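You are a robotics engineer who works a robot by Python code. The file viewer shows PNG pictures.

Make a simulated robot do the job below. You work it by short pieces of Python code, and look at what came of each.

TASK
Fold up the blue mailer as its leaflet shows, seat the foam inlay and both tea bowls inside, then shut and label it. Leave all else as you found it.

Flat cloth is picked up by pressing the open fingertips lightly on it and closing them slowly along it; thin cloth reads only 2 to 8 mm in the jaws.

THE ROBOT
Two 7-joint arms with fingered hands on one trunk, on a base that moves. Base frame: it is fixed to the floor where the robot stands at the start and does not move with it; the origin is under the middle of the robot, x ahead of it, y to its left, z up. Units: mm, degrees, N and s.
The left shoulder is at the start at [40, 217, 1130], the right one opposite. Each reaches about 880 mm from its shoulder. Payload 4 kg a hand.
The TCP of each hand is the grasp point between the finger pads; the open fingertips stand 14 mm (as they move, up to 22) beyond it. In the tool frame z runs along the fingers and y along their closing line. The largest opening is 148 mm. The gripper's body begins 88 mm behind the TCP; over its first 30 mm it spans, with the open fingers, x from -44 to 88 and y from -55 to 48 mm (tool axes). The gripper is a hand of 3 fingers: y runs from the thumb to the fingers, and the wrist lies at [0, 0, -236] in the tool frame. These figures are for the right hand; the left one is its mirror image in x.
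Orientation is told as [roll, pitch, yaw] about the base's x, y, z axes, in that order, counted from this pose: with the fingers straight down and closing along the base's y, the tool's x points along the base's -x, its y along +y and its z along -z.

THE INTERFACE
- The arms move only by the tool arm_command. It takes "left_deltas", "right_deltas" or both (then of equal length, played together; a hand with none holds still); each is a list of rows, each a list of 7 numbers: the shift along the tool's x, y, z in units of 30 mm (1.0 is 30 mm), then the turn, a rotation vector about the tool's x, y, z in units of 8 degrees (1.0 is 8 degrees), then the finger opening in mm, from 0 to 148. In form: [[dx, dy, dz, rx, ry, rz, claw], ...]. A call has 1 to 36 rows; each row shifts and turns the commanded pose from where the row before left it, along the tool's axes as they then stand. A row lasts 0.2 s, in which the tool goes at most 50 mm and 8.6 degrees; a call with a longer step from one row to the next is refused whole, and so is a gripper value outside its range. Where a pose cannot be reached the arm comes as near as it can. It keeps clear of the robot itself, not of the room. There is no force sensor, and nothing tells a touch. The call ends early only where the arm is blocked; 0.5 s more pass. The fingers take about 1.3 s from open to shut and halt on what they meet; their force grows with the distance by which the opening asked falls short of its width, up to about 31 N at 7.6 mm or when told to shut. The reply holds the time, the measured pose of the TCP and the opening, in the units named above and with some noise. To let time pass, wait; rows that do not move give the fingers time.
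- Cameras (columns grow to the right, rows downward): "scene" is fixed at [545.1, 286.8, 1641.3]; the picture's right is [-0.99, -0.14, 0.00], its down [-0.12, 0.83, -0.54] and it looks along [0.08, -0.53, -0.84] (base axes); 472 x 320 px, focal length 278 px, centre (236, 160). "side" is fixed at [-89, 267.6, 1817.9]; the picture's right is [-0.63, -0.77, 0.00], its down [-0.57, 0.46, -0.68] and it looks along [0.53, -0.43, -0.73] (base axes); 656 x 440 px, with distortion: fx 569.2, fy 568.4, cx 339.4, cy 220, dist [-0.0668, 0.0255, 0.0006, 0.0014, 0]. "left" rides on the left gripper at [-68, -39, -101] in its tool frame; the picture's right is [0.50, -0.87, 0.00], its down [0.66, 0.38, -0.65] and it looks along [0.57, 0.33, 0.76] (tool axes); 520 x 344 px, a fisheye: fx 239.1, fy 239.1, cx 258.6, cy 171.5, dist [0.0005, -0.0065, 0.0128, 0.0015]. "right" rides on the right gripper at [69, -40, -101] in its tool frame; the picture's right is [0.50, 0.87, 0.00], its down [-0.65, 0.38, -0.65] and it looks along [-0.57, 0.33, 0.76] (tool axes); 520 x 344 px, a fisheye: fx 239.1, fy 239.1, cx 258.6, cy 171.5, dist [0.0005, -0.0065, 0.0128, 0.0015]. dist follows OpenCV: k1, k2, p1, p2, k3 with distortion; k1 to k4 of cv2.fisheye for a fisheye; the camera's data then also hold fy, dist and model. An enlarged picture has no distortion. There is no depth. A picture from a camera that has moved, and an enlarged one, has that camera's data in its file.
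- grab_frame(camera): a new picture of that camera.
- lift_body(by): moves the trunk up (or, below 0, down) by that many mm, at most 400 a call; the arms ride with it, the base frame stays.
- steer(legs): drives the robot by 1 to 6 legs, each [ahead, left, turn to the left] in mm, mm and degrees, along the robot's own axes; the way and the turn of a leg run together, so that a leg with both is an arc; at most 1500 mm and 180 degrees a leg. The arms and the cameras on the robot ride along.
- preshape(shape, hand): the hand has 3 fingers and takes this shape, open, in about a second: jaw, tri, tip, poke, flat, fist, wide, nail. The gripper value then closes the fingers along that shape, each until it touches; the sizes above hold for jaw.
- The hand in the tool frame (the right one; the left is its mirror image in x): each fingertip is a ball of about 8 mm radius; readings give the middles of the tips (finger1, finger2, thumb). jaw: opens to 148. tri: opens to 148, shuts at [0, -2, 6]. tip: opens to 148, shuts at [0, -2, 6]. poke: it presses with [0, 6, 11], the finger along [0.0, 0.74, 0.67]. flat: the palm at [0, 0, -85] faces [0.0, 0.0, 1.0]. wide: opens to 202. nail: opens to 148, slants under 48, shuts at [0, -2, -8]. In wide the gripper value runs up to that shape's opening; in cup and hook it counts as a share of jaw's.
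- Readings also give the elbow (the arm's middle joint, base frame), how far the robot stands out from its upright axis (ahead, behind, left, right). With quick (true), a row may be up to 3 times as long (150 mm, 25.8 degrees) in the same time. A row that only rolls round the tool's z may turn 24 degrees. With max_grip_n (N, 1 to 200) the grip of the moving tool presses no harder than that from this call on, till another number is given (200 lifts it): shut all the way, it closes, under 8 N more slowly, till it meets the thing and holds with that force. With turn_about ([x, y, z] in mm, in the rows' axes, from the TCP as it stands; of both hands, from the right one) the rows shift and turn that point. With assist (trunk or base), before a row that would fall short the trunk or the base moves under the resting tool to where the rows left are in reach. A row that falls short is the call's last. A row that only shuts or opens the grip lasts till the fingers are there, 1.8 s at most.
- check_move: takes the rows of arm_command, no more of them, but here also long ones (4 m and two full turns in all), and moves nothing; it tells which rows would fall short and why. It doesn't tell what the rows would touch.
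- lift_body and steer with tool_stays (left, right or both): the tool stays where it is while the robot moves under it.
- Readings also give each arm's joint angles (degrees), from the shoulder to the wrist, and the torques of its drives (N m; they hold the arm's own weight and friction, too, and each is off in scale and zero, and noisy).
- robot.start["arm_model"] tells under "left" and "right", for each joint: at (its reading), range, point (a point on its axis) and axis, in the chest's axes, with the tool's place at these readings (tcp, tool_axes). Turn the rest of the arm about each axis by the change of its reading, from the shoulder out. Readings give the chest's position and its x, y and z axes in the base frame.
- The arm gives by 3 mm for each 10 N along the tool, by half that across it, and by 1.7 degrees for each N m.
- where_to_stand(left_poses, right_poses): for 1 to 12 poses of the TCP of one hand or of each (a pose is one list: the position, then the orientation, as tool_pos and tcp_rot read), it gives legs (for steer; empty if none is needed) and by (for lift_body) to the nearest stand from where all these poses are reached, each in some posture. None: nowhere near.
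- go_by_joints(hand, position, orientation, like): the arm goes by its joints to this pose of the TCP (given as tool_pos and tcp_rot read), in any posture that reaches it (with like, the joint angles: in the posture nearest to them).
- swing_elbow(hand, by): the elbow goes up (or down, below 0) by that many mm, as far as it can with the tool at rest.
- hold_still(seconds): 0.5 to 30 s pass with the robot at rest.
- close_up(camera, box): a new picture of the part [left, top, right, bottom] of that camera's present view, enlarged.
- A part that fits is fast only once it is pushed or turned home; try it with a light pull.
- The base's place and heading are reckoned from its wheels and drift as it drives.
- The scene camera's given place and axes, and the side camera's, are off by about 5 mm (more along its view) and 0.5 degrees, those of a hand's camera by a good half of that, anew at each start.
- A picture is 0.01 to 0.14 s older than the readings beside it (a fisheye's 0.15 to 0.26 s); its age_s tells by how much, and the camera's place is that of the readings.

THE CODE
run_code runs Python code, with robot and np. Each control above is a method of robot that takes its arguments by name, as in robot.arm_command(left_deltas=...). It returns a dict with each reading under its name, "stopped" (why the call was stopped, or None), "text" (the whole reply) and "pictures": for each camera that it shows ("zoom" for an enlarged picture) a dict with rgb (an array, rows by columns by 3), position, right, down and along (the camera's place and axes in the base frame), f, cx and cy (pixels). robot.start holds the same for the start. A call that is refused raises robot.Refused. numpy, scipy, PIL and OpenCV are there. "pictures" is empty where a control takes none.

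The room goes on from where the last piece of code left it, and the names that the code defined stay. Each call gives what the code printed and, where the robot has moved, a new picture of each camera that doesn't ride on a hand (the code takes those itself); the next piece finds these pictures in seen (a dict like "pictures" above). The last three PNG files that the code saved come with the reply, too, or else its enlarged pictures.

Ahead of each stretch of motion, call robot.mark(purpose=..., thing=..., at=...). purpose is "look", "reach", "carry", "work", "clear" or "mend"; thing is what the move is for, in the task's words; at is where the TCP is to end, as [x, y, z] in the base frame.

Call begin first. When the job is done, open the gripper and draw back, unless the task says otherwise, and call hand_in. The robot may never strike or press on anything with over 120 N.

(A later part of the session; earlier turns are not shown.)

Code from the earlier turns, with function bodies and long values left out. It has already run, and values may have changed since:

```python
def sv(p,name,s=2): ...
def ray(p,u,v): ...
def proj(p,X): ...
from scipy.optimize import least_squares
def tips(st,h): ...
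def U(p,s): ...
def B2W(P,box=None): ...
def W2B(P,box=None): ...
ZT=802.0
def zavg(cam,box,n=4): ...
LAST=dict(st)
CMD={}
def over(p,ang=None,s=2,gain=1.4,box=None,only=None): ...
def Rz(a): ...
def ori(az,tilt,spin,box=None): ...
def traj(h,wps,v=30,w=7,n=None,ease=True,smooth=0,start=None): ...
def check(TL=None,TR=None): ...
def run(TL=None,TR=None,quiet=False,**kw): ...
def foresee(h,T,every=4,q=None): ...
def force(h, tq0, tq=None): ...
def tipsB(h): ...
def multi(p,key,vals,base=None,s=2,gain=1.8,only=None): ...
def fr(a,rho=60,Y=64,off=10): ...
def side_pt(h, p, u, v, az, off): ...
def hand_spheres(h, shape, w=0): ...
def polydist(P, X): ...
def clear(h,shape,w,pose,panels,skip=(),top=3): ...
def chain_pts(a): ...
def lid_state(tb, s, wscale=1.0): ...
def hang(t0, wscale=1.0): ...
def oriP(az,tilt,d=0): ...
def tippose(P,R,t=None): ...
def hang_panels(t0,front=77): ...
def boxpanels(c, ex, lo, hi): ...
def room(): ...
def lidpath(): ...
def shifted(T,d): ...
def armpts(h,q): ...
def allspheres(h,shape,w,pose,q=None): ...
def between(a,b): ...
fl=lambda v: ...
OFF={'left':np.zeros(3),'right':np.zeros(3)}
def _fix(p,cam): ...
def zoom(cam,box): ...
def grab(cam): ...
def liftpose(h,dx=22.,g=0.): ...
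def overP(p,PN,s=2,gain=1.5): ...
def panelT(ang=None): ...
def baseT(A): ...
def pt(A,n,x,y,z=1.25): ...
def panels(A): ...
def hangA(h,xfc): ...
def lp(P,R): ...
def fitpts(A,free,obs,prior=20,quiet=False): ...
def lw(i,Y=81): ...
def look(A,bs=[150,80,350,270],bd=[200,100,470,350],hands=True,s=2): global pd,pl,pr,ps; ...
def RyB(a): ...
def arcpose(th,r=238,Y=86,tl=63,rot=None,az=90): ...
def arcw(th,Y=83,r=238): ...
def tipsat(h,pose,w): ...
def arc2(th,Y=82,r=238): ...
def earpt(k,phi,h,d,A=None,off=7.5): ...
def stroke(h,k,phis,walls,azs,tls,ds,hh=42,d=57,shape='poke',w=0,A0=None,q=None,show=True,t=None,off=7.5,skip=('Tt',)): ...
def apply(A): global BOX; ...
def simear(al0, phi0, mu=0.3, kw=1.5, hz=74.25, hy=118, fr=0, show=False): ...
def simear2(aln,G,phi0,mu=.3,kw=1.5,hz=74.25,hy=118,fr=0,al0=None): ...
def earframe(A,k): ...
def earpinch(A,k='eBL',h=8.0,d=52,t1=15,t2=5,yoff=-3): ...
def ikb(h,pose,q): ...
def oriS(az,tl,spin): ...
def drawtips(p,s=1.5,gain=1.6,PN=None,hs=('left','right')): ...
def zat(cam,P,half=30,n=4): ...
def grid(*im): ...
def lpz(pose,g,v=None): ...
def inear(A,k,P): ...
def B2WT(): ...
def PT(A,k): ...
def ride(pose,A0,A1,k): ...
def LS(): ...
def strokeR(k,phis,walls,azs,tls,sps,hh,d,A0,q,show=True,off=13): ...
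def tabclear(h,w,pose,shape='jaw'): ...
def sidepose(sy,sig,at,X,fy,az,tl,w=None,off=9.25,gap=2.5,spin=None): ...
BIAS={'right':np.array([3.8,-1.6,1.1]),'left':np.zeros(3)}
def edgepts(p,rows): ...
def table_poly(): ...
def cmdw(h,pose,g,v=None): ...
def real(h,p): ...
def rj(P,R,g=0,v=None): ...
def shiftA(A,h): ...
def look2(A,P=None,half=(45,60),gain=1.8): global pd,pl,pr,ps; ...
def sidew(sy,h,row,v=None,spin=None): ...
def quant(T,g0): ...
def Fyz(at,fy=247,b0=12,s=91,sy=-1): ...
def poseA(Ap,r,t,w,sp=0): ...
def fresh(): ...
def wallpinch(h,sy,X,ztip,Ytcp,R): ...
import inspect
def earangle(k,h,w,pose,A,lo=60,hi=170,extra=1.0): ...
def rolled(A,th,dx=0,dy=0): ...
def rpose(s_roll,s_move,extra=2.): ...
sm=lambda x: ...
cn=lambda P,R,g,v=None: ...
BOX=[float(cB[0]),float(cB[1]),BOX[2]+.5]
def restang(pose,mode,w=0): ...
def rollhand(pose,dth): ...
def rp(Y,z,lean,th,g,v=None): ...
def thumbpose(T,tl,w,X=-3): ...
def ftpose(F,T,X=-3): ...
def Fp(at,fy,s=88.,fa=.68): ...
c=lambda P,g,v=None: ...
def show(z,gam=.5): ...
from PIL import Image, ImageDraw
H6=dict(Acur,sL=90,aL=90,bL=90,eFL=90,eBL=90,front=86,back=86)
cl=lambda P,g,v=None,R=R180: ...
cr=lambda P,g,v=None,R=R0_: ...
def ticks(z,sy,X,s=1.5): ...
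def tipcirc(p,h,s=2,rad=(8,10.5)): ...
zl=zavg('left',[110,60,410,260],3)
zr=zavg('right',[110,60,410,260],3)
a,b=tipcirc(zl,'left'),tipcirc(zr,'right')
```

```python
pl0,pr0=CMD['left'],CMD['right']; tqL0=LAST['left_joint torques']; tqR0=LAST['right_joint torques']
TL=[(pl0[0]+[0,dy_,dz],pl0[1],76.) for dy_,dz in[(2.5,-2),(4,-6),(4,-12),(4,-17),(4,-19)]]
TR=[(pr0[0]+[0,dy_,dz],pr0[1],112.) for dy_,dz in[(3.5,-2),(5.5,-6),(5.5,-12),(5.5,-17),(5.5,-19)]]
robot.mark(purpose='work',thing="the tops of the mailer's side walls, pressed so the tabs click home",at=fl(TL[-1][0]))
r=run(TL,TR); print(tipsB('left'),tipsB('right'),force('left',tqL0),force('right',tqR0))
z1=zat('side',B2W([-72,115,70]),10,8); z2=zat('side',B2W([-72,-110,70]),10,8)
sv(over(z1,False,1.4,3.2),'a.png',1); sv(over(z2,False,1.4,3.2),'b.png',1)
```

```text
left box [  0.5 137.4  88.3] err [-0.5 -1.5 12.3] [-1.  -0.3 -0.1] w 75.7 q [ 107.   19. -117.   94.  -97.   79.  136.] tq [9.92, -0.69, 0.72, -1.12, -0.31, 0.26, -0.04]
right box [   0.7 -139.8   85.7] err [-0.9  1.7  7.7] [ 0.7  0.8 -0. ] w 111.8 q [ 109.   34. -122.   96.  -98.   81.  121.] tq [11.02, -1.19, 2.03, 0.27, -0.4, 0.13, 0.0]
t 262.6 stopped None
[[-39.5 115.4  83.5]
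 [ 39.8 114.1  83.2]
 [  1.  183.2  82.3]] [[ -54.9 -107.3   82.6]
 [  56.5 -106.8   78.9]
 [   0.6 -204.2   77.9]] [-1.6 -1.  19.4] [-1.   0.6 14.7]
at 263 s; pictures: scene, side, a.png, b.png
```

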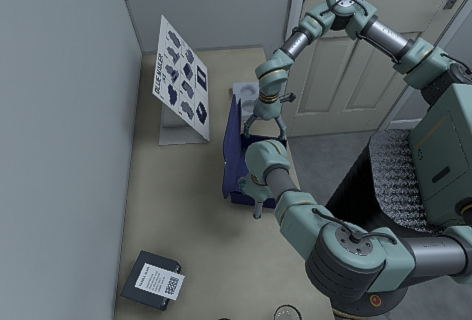

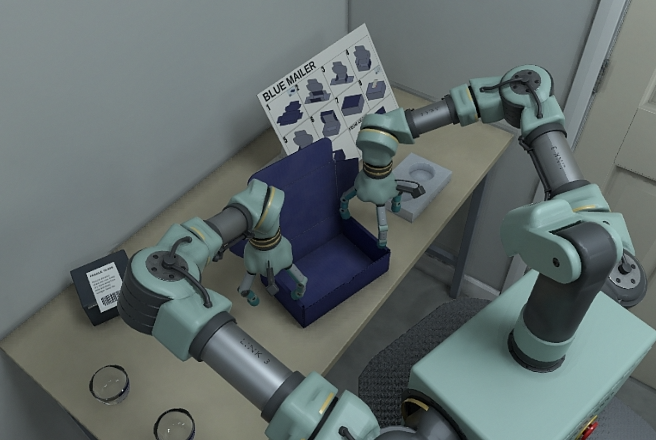

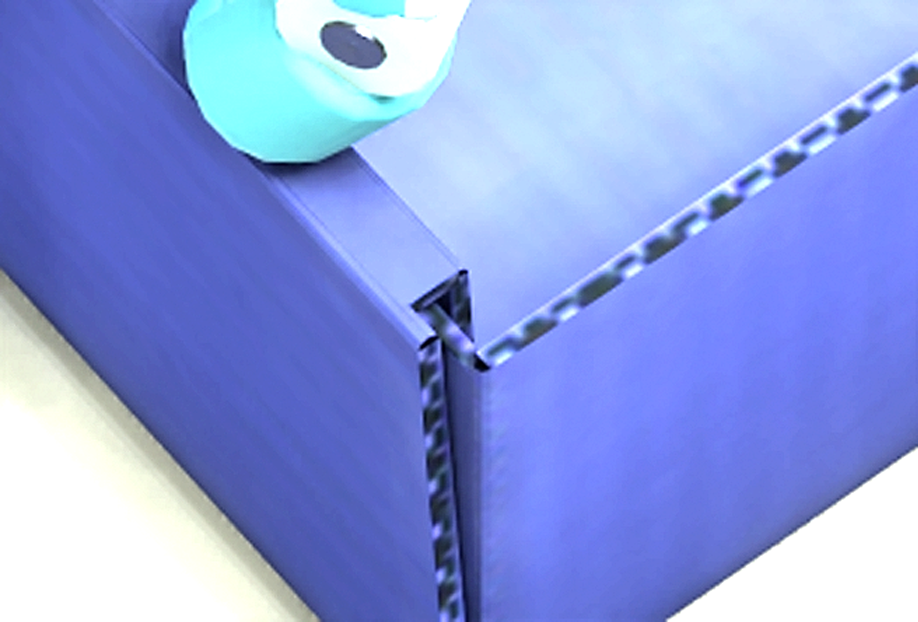

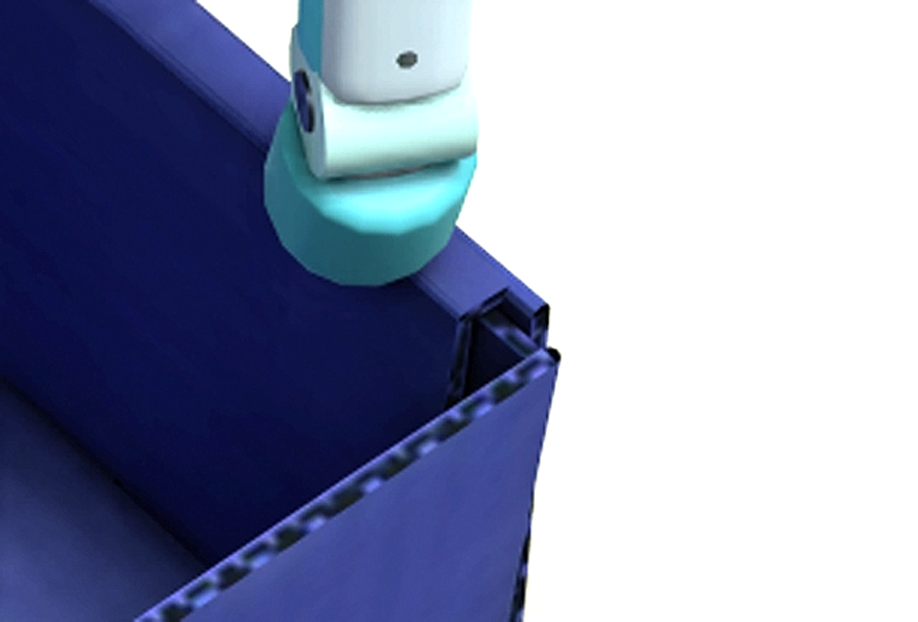

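```python
zr=zat('right',B2W([-50,113,3]),10,8); zl=zat('left',B2W([-50,-107,3]),10,8); z3=zat('right',B2W([55,-110,78]),22,4); z4=zat('side',B2W([55,-110,78]),10,6)
sv(np.hstack([show(zr),show(zl)]),'a.png',1.5); sv(show(z3,.7),'b.png',1.4); sv(show(z4,.7),'c.png',1.3)
```

```text
at 263 s; pictures: a.png, b.png, c.png
```

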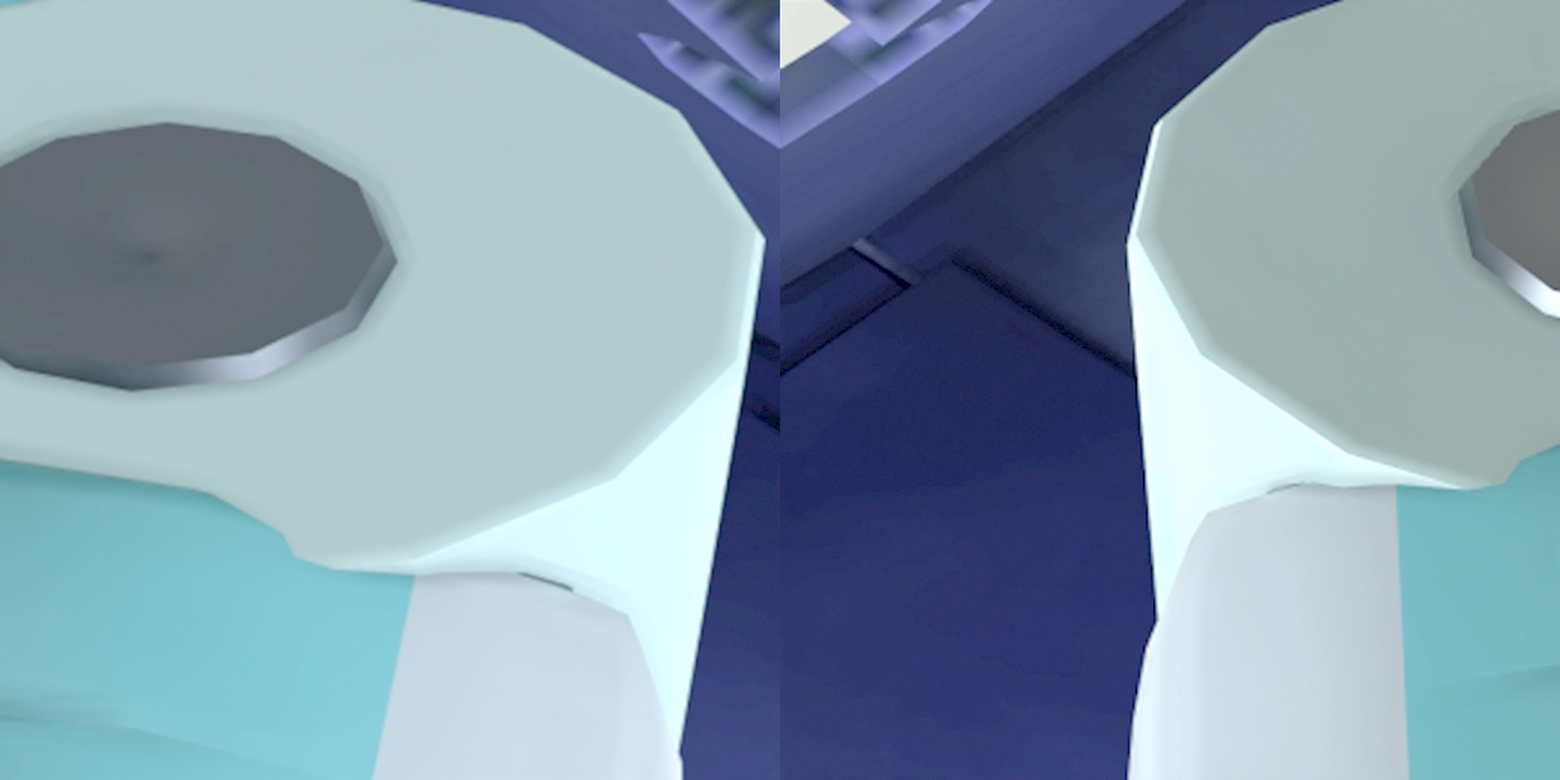

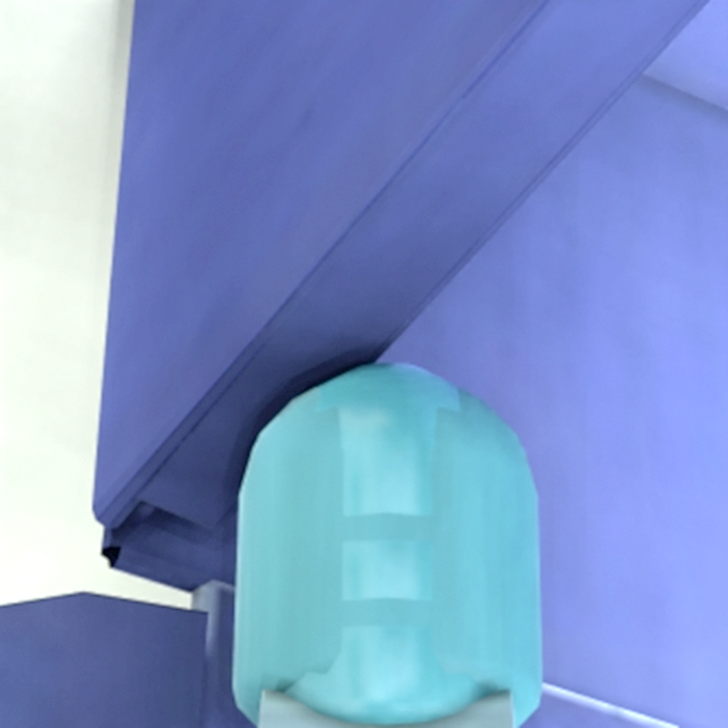

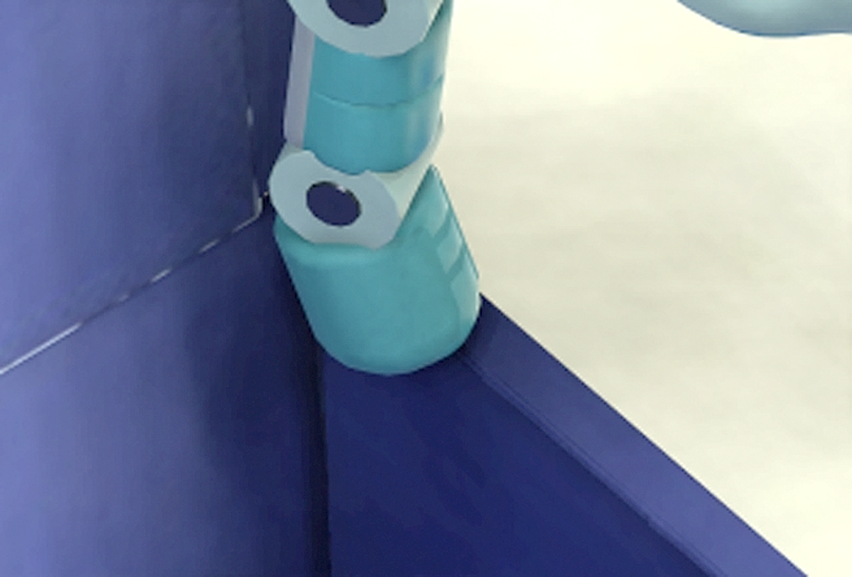

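```python
FC=np.array([605,-538,830.])
fs=zat('scene',FC,30,6); fd=zat('side',FC,42,6); fr=zavg('right',[0,10,170,170],4)
sv(over(fs,False,2,1.3),'a.png',1); sv(over(fd,False,1.5,1.3),'b.png',1); sv(over(fr,False,2,1.3),'c.png',1)
```

```text
at 263 s; pictures: a.png, b.png, c.png
```

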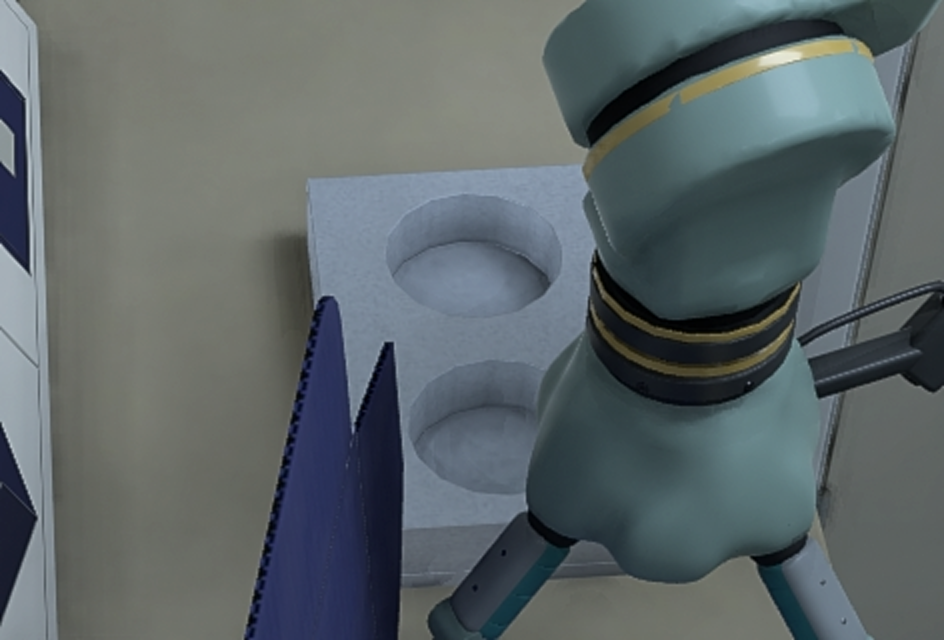

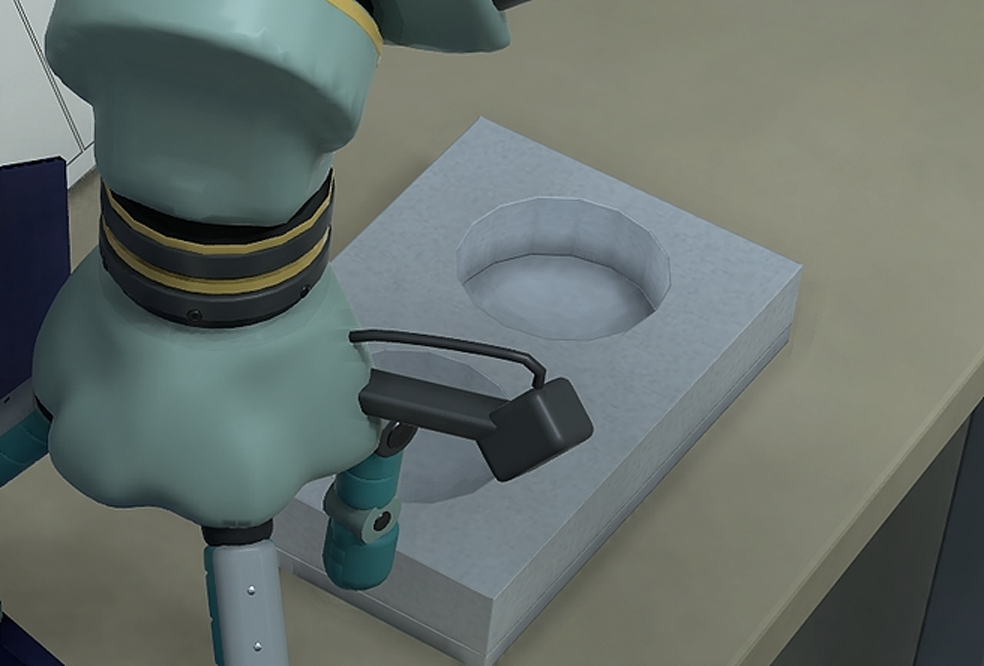

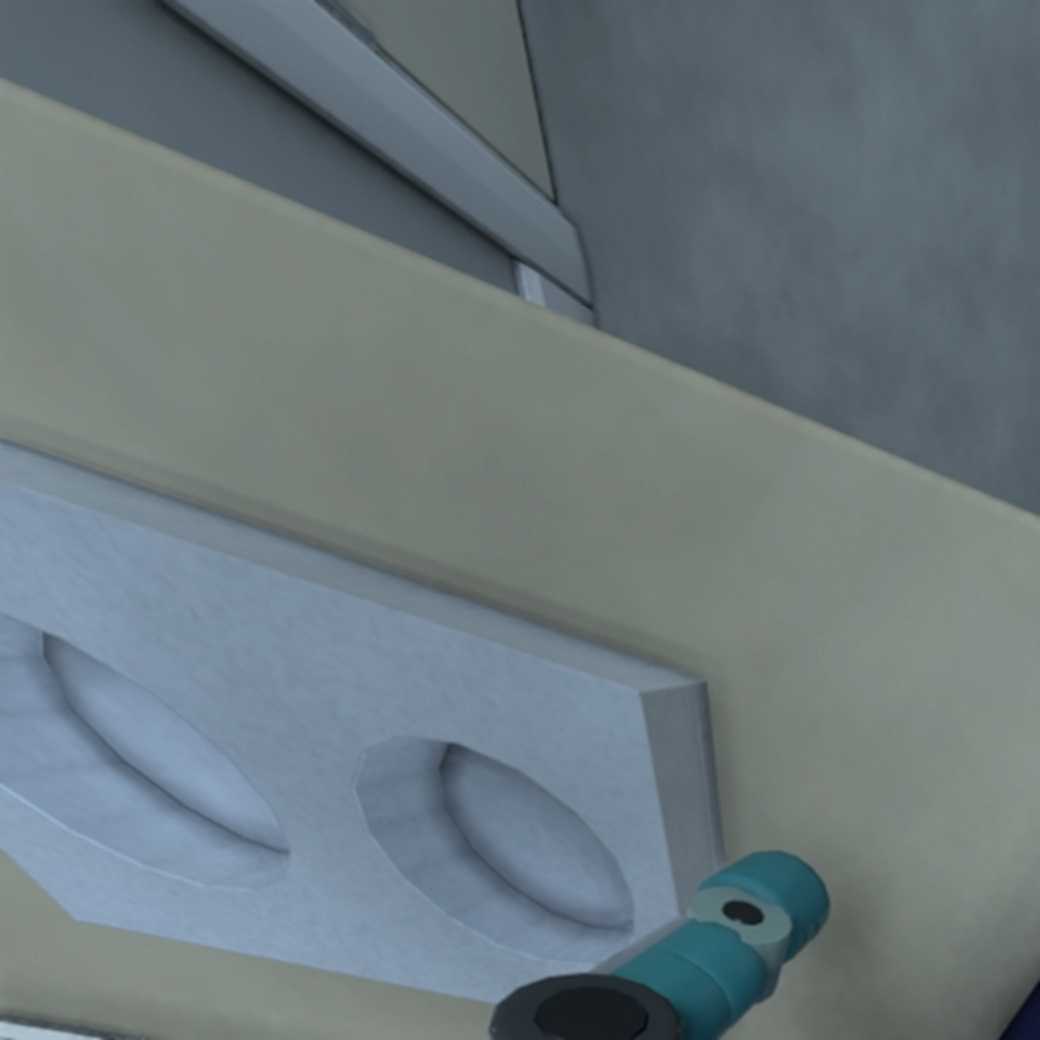

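```python
Ud,Us,Ur=U(fd,1.5),U(fs,2),U(fr,2)
cor=[((1,-1,1),Ud(482,117)),((-1,-1,1),Ud(802,266)),((-1,1,1),Ud(494,599)),((-1,-1,0),Ud(788,343)),((1,-1,1),Us(307,179)),((-1,1,1),Ur(640,691)),((-1,1,0),Ur(706,682)),((1,-1,1),Ur(77,919))]
rim=[(-1,1,Ud(*p)) for p in[(457,262),(500,206),(565,197),(640,222),(671,280),(650,318),(570,339),(490,315)]]+[(-1,0,Ud(*p)) for p in[(466,279),(540,254),(620,275),(654,310)]]
rim+=[(-1,1,Us(*p)) for p in[(386,252),(420,206),(470,194),(530,210),(562,258),(530,304),(478,317),(410,295)]]+[(-1,0,Us(*p)) for p in[(392,275),(470,240),(530,258)]]+[(1,1,Us(*p)) for p in[(408,425),(440,375),(495,360),(520,493),(440,470)]]+[(1,0,Us(*p)) for p in[(415,440),(490,404)]]
rim+=[(1,1,Ur(*p)) for p in[(354,787),(400,738),(480,743),(580,820),(633,920),(570,962),(460,925),(380,845)]]+[(1,0,Ur(*p)) for p in[(443,790),(480,860),(560,915),(630,928)]]+[(-1,1,Ur(*p)) for p in[(45,632),(170,715),(288,855),(230,888),(120,862),(0,790)]]
def hit(o,z):
    c,d=ray(*o); return c+d*(z-c[2])/d[2]
def fres(v):
    cx,cy,yaw,Wd,L,H,rad,sp,zb,rb=v[:10]; offs={id(fd):v[10:12],id(fs):v[12:14],id(fr):np.zeros(2)}; r=[]
    loc=lambda o,z: (Rz(-yaw)@(hit(o,ZT+z)-[cx+offs[id(o[0])][0],cy+offs[id(o[0])][1],0]))[:2]
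    for (a,b,t),o in cor: r+=list(loc(o,H*t)-[a*Wd/2,b*L/2])
    for b,t,o in rim: r.append(np.linalg.norm(loc(o,H if t else zb)-[0,b*sp/2])-(rad if t else rb))
    return np.r_[r,v[10:]/10]
s=least_squares(fres,np.r_[605,-538,13,122,198,33,31,90,8,31,0,0,0,0.],loss='soft_l1'); print(dict(zip('cx cy yaw W L H rad sp zb rb dx dy sx sy'.split(),s.x.round(1))),np.abs(s.fun).max().round(1),s.fun.std().round(2))
FO=s.x.copy()
```

```text
{'cx': np.float64(603.6), 'cy': np.float64(-532.8), 'yaw': np.float64(13.3), 'W': np.float64(122.8), 'L': np.float64(187.1), 'H': np.float64(35.3), 'rad': np.float64(34.4), 'sp': np.float64(91.8), 'zb': np.float64(10.2), 'rb': np.float64(34.5), 'dx': np.float64(-4.4), 'dy': np.float64(3.4), 'sx': np.float64(-4.1), 'sy': np.float64(5.4)} 2.7 0.78
at 263 s; pictures: none, as the robot has not moved
```

```python
b1=zavg('side',[60,350,160,417],6); b2=zavg('side',[130,385,212,440],6); b3=zavg('scene',[205,285,315,320],6)
sv(over(b1,False,1.5,1.5),'a.png',1); sv(over(b2,False,1.5,1.5),'b.png',1); sv(over(b3,False,2,1.5),'c.png',1); print(b3['rgb'].shape)
```

```text
(320, 472, 3)
at 263 s; pictures: a.png, b.png, c.png
```

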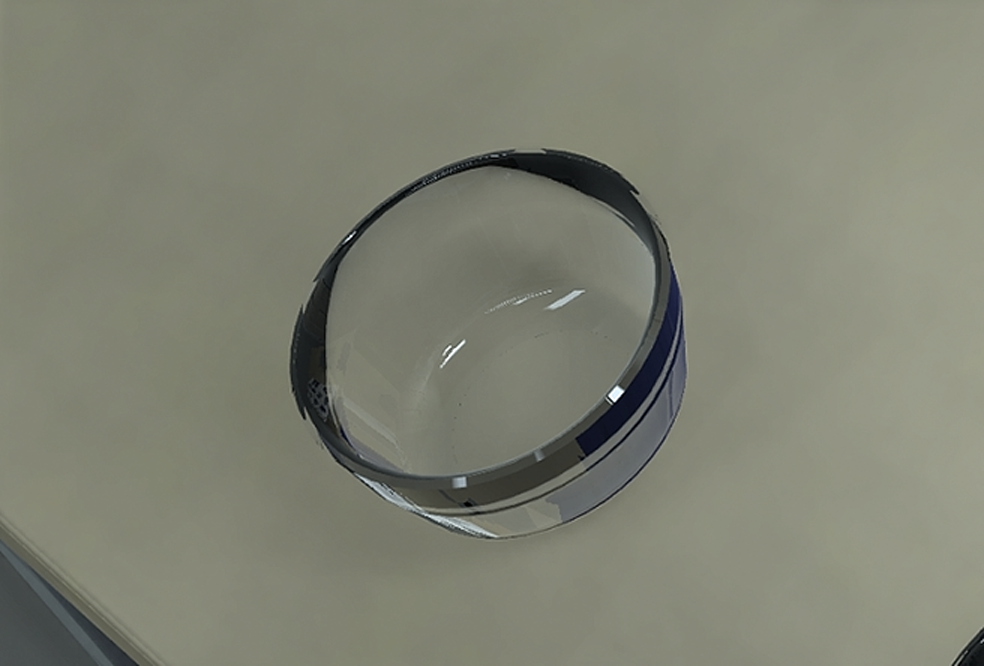

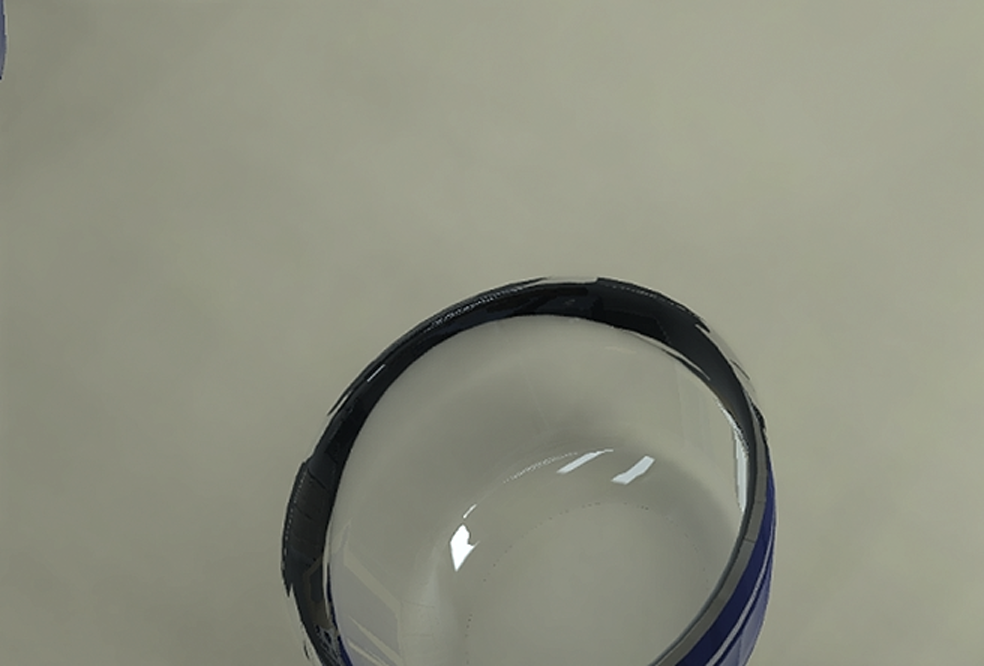

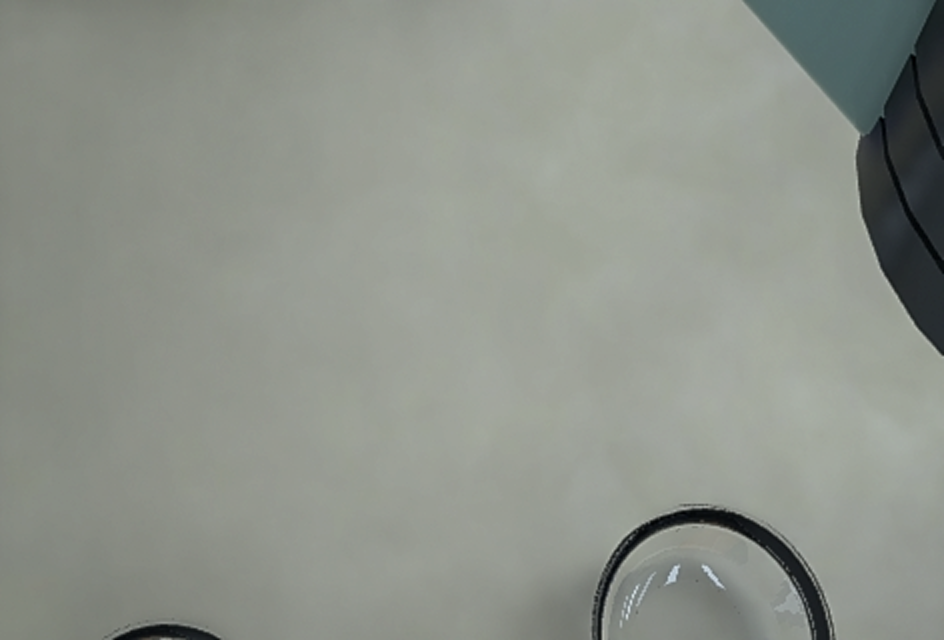

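```python
U1,U2,U3=U(b1,1.5),U(b2,1.5),U(b3,2)
ob=[(0,U1(*p)) for p in[(291,365),(312,280),(370,213),(450,165),(530,149),(610,170),(655,215),(672,262),(665,320),(625,395),(545,462),(460,490),(380,480),(320,438)]]+[(0,U3(*p)) for p in[(165,623),(110,638),(218,638)]]
ob+=[(1,U2(*p)) for p in[(281,560),(300,465),(345,395),(440,318),(570,277),(660,293),(735,355),(767,430),(762,520),(720,610),(675,660)]]+[(1,U3(*p)) for p in[(592,630),(605,570),(640,527),(700,504),(770,530),(815,585),(834,638)]]
def bres(v): return [np.linalg.norm(hit(o,ZT+v[5])[:2]-v[2*i:2*i+2])-v[4] for i,o in ob]
s=least_squares(bres,[556,293,405,240,34,45],loss='soft_l1'); print(s.x.round(1),s.fun.std().round(2)); BW=s.x.copy()
# profile of the far bowl from its outline
im=Image.fromarray(over(b1,False,1.5,1.5)); d=ImageDraw.Draw(im)
for z,r_,c in[(BW[5],BW[4],'red'),(30,33,'orange'),(18,31,'yellow'),(8,26,'cyan'),(0,17,'lime')]:
    q=(proj(b1,np.array([[BW[0]+r_*np.cos(t),BW[1]+r_*np.sin(t),ZT+z] for t in np.linspace(0,2*np.pi,60)]))+.5)*1.5-.5; d.line([tuple(x) for x in q],fill=c)
im.save('a.png')
```

```text
[563.6 295.9 408.7 242.2  35.8  45.4] 0.4
at 263 s; pictures: a.png
```

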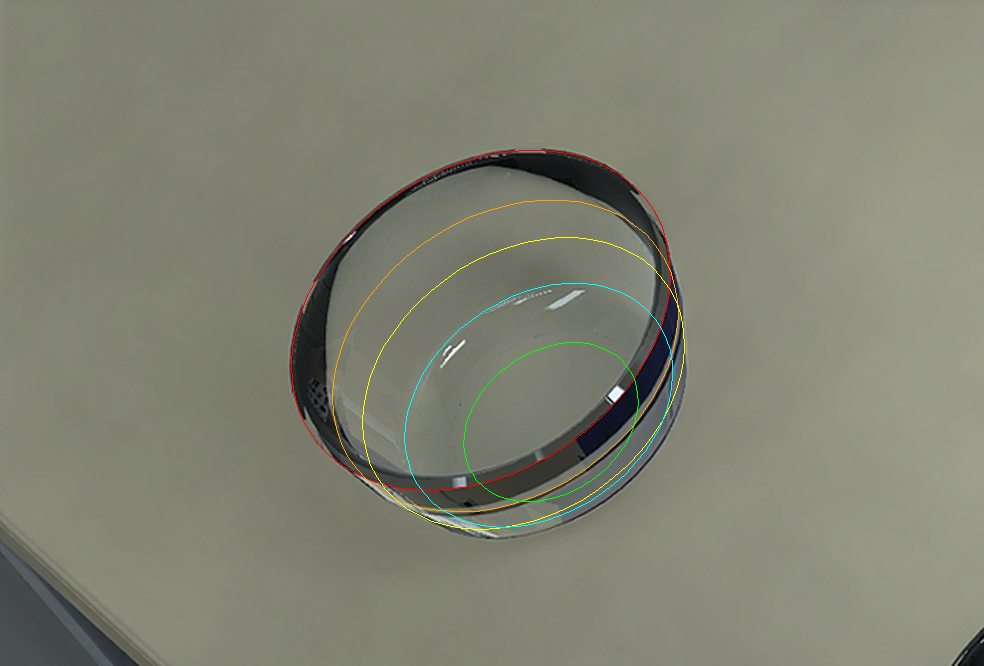

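```python
cB=B2W([2.5,3.,0]); BOX=[float(cB[0]),float(cB[1]),BOX[2]]; BIAS['left']=np.zeros(3); BIAS['right']=np.zeros(3)
H6.update(front=85.5,back=85.3); OFF['left']=np.array([-1.,0,2.]); OFF['right']=np.array([.5,-.5,1.])
def room():
    o={}
    ex=np.array([np.cos(np.radians(-8)),np.sin(np.radians(-8))])
    for i,P in enumerate(boxpanels((805.5,194.5),ex,(-85,-62,0),(25,62,78))): o['disp%d'%i]=P
    o['label']=W2B([[801,165,880],[810,224,880],[697,240,879],[689,181,879]])
    o['leaf']=W2B([[728,-316,802],[823,-721,802],[965,-681,1068],[873,-276,1067]])
    return o
RM=room()
def Rw(yaw): return ori(0,0,yaw,box=[0,0,0])
def cw(h,P,R,g,v=None):
    w=(np.array(P,float)-OFF[h],R,g); return w+(v,) if v else w
fy=FO[2]; PK=np.r_[FO[:2]+FO[7]/2*np.array([-np.sin(np.radians(fy)),np.cos(np.radians(fy))]),ZT]; print(PK)
pr0=CMD['right']; pl0=CMD['left']
TR=[(pr0[0]+[0,-2,-4],pr0[1],112.)]*2
TR+=traj('right',[cr([0,-144,102],112,14),cr([5,-215,106],65,30),cw('right',PK+[-12,18,92],Rw(fy-2),20,30),cw('right',PK+[0,0,66],Rw(fy),14,16)],smooth=.7,start=TR[-1])
B1=np.array([BW[0]-3,BW[1]+2,ZT]); B2=np.array([BW[2]-3,BW[3]+2,ZT])
TL=traj('left',[cl([0,138,103],76,14),cw('left',[530,60,915],Rw(172),86,40),cw('left',B1+[-3,-35,112],Rw(155),100,40),cw('left',B1+[0,0,95],Rw(150),100,20)],smooth=.7,n=len(TR))
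TR=quant(TR,112.); TL=quant(TL,76.)
PN=panels(H6); PN.update(RM)
for (p,R,g),(p2,R2,g2) in zip(TL,TR): print(p.round(0),round(g),clear('left','jaw',g,(real('left',p),R),PN,top=1),p2.round(0),round(g2),clear('right','jaw',g2,(real('right',p2),R2),PN,top=2))
print(check(TL,TR)); foresee('left',TL); foresee('right',TR)
```

```text
[ 593.  -488.1  802. ]
[524. -55. 883.] 76 [(-6.8, 'At', 'aL')] [ 528. -338.  876.] 112 [(-8.7, 'At', 'eFR'), (-8.7, 'Bt', 'eBR')]
[525. -54. 893.] 76 [(3.2, 'At', 'aL')] [ 528. -338.  876.] 112 [(-8.7, 'At', 'eFR'), (-8.7, 'Bt', 'eBR')]
[526. -41. 903.] 76 [(14.9, 'At', 'aL')] [ 528. -337.  880.] 112 [(-8.3, 'At', 'aR'), (-7.6, 'Bt', 'eBR')]
[528.  -6. 907.] 80 [(24.4, 'Am', 'dL')] [ 528. -336.  890.] 112 [(-0.8, 'At', 'aR'), (-0.6, 'At', 'bR')]
[530.  32. 911.] 84 [(26.7, 'Am', 'dL')] [ 529. -340.  900.] 112 [(9.6, 'At', 'aR'), (9.6, 'At', 'sR')]
[533.  70. 913.] 84 [(49.2, 'Am', 'dL')] [ 530. -359.  904.] 96 [(20.8, 'Bm', 'dR'), (23.2, 'At', 'aR')]
[538. 108. 913.] 89 [(78.3, 'Am', 'dL')] [ 533. -386.  906.] 78 [(21.6, 'Bm', 'dR'), (49.9, 'Bt', 'aR')]
[543. 146. 913.] 89 [(98.6, 'Tt', 'table')] [ 540. -411.  905.] 61 [(24.7, 'Bm', 'dR'), (76.3, 'Bt', 'aR')]
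[548. 184. 912.] 95 [(98.4, 'Tt', 'table')] [ 554. -433.  901.] 46 [(34.8, 'Bm', 'dR'), (86.1, 'Tt', 'table')]
[553. 222. 912.] 95 [(97.4, 'At', 'label')] [ 569. -454.  896.] 31 [(52.5, 'Bm', 'dR'), (81.4, 'Tt', 'table')]
[558. 257. 911.] 100 [(96.2, 'At', 'label')] [ 581. -470.  889.] 19 [(68.9, 'Bp', 'dR'), (74.4, 'Tt', 'table')]
[560. 279. 904.] 100 [(90.2, 'Tt', 'table')] [ 587. -479.  879.] 19 [(64.1, 'Tt', 'table'), (77.3, 'body', 'dR')]
[561. 292. 898.] 100 [(83.9, 'Tt', 'table')] [ 591. -485.  871.] 14 [(55.8, 'Tt', 'table'), (82.3, 'body', 'dR')]
[562. 298. 895.] 100 [(81.0, 'Tt', 'table')] [ 593. -488.  867.] 14 [(52.0, 'Tt', 'table'), (84.8, 'body', 'dR')]
every row is in reach
left fingertips at the last pose, as now bent (base frame): [[515.0, 299.0, 891.0], [583.0, 259.0, 891.0], [584.0, 338.0, 890.0]]
right fingertips at the last pose, as now bent (base frame): [[531.0, -470.0, 863.0], [639.0, -443.0, 862.0], [607.0, -550.0, 862.0]]
0 [ 106.   18. -118.   92.  -97.   80.  135.] 0.2 [ 394.  172. 1217.]
4 [ 111.   29. -121.   95.  -96.   82.  118.] 0.0 [ 364.  238. 1236.]
8 [ 114.   43. -128.   88.  -95.   84.   83.] 0.0 [ 315.  316. 1230.]
12 [ 112.   48. -131.   74.  -93.   85.   53.] 0.0 [ 297.  342. 1210.]
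13 [ 111.   49. -131.   73.  -93.   85.   51.] 0.1 [ 297.  343. 1208.]
0 [ 107.   34. -122.   96.  -99.   79.  122.] 0.0 [ 355. -532. 1214.]
4 [ 110.   34. -122.   96.  -98.   82.  119.] 0.2 [ 350. -534. 1228.]
8 [ 111.   41. -126.   87.  -96.   83.   98.] 0.0 [ 326. -571. 1222.]
12 [ 105.   40. -126.   71.  -93.   82.   77.] 0.0 [ 338. -565. 1193.]
13 [ 104.   40. -126.   70.  -93.   82.   76.] 0.0 [ 339. -565. 1191.]
at 263 s; pictures: scene, side
```

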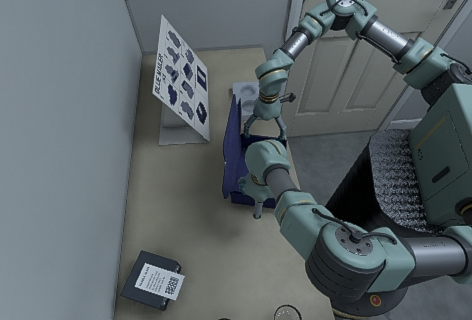

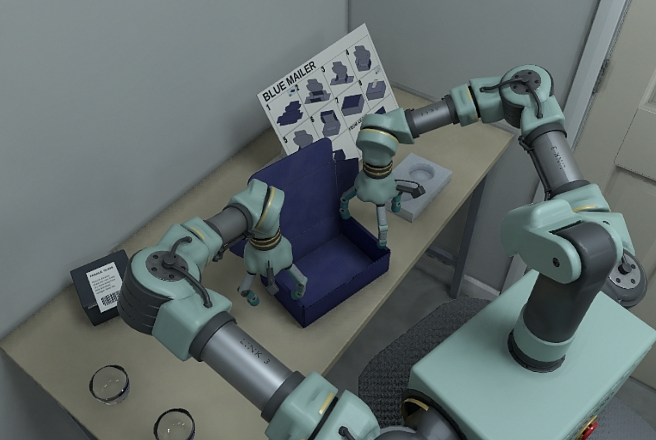

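```python
robot.mark(purpose='reach',thing="the foam inlay (right hand) and a tea bowl (left hand)",at=fl(TR[-1][0]))
r=run(TL,TR)
pl=zavg('left',[110,40,410,300],3); pr=zavg('right',[110,40,410,300],3)
def circ(p,C,rad,s=2,col=(255,128,0),im=None):
    im=im or Image.fromarray(over(p,False,s,1.3)); d=ImageDraw.Draw(im)
    q=(proj(p,np.array([[C[0]+rad*np.cos(t),C[1]+rad*np.sin(t),C[2]] for t in np.linspace(0,2*np.pi,60)]))+.5)*s-.5; d.line([tuple(x) for x in q],fill=col); return im
circ(pl,B1+[0,0,45.4],35.8).save('a.png'); circ(pr,PK+[0,0,35.3],34.4).save('b.png')
zs=zat('scene',B2W([0,-110,10]),22,6); z1=zat('side',B2W([-72,115,70]),10,8)
sv(np.vstack([show(zs)[:, :472],np.array(Image.fromarray(over(z1,False,1,3.2)).resize((472,320)))]),'c.png',2)
```

```text
left box [ 39.2 487.8  93. ] err [-2.3 -0.7  0. ] [ 0.1 -0.1 -0.1] w 97.8 q [ 110.   52. -125.   76.  -99.   88.   52.] tq [16.52, -4.45, 6.5, -1.86, 0.08, 0.19, 0.0]
right box [  61.7 -300.    66.9] err [ 0.2 -2.6  1.9] [ 0.2 -0.3  0.2] w 14.3 q [ 105.   41. -125.   73.  -94.   82.   78.] tq [18.1, -2.05, 5.78, -1.64, 0.01, 0.14, -0.06]
t 266.6 stopped None
at 267 s; pictures: scene, side, a.png, b.png, c.png
```

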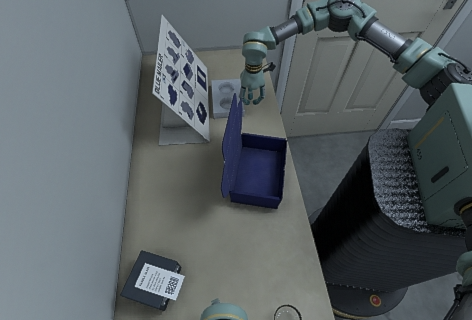

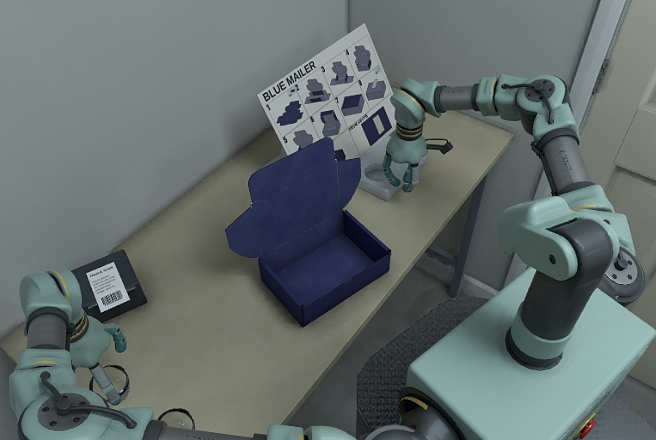

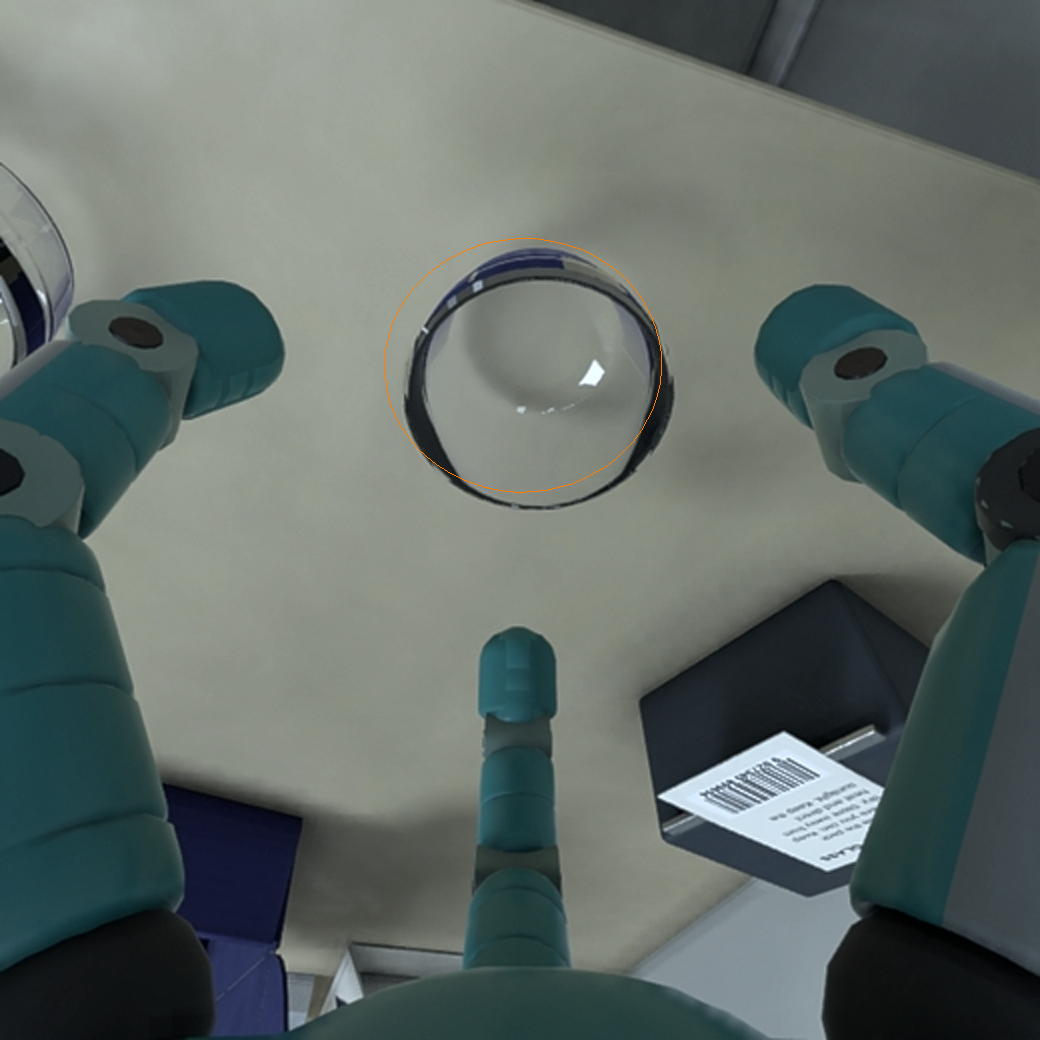

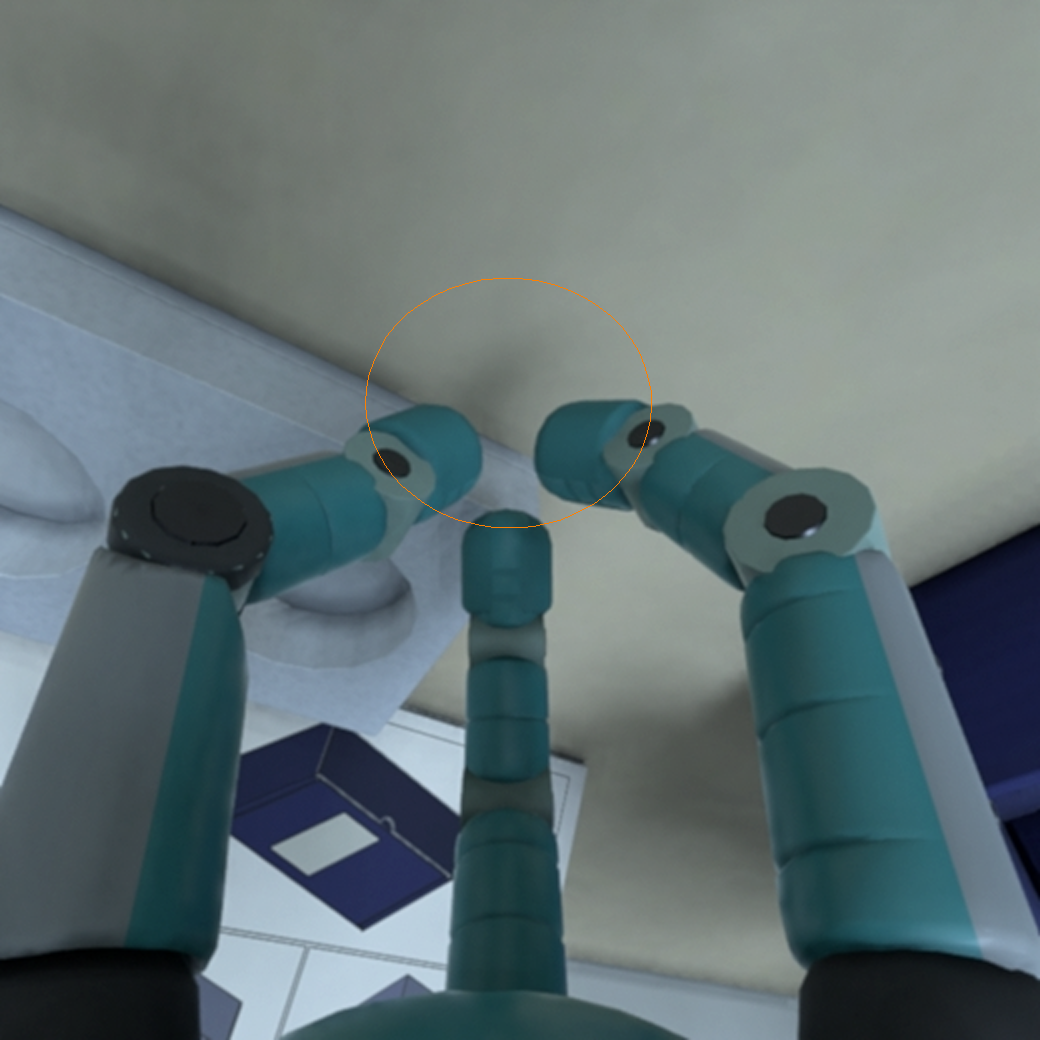

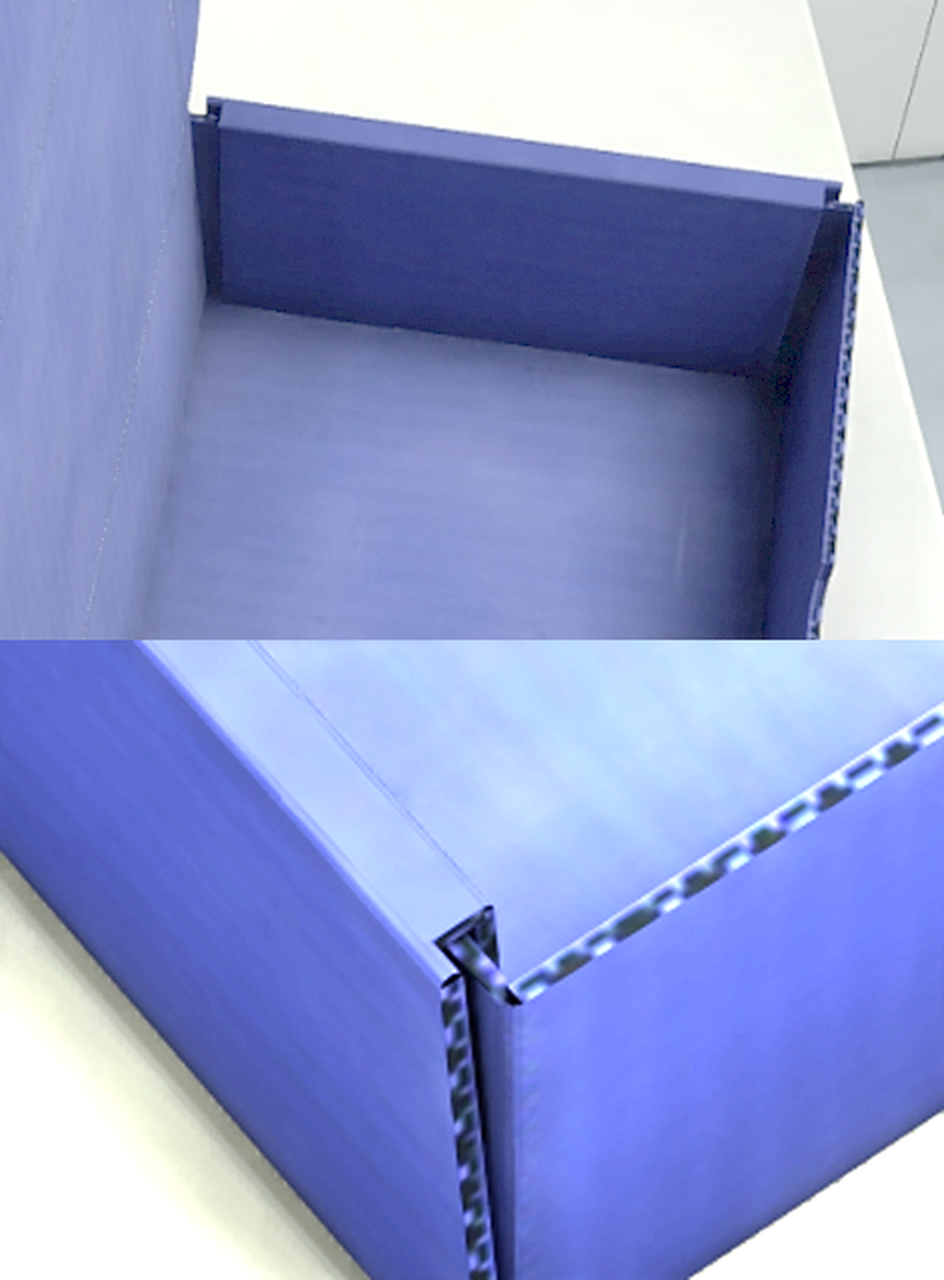

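```python
FC=np.array([670,-538,830.])
fs=zat('scene',FC,34,6); fd=zat('side',FC,50,6); fr=zavg('right',[20,90,290,300],4)
sv(over(fs,False,2,1.3),'a.png',1); sv(over(fd,False,1.5,1.3),'b.png',1); sv(over(fr,False,2,1.3),'c.png',1)
```

```text
at 267 s; pictures: a.png, b.png, c.png
```

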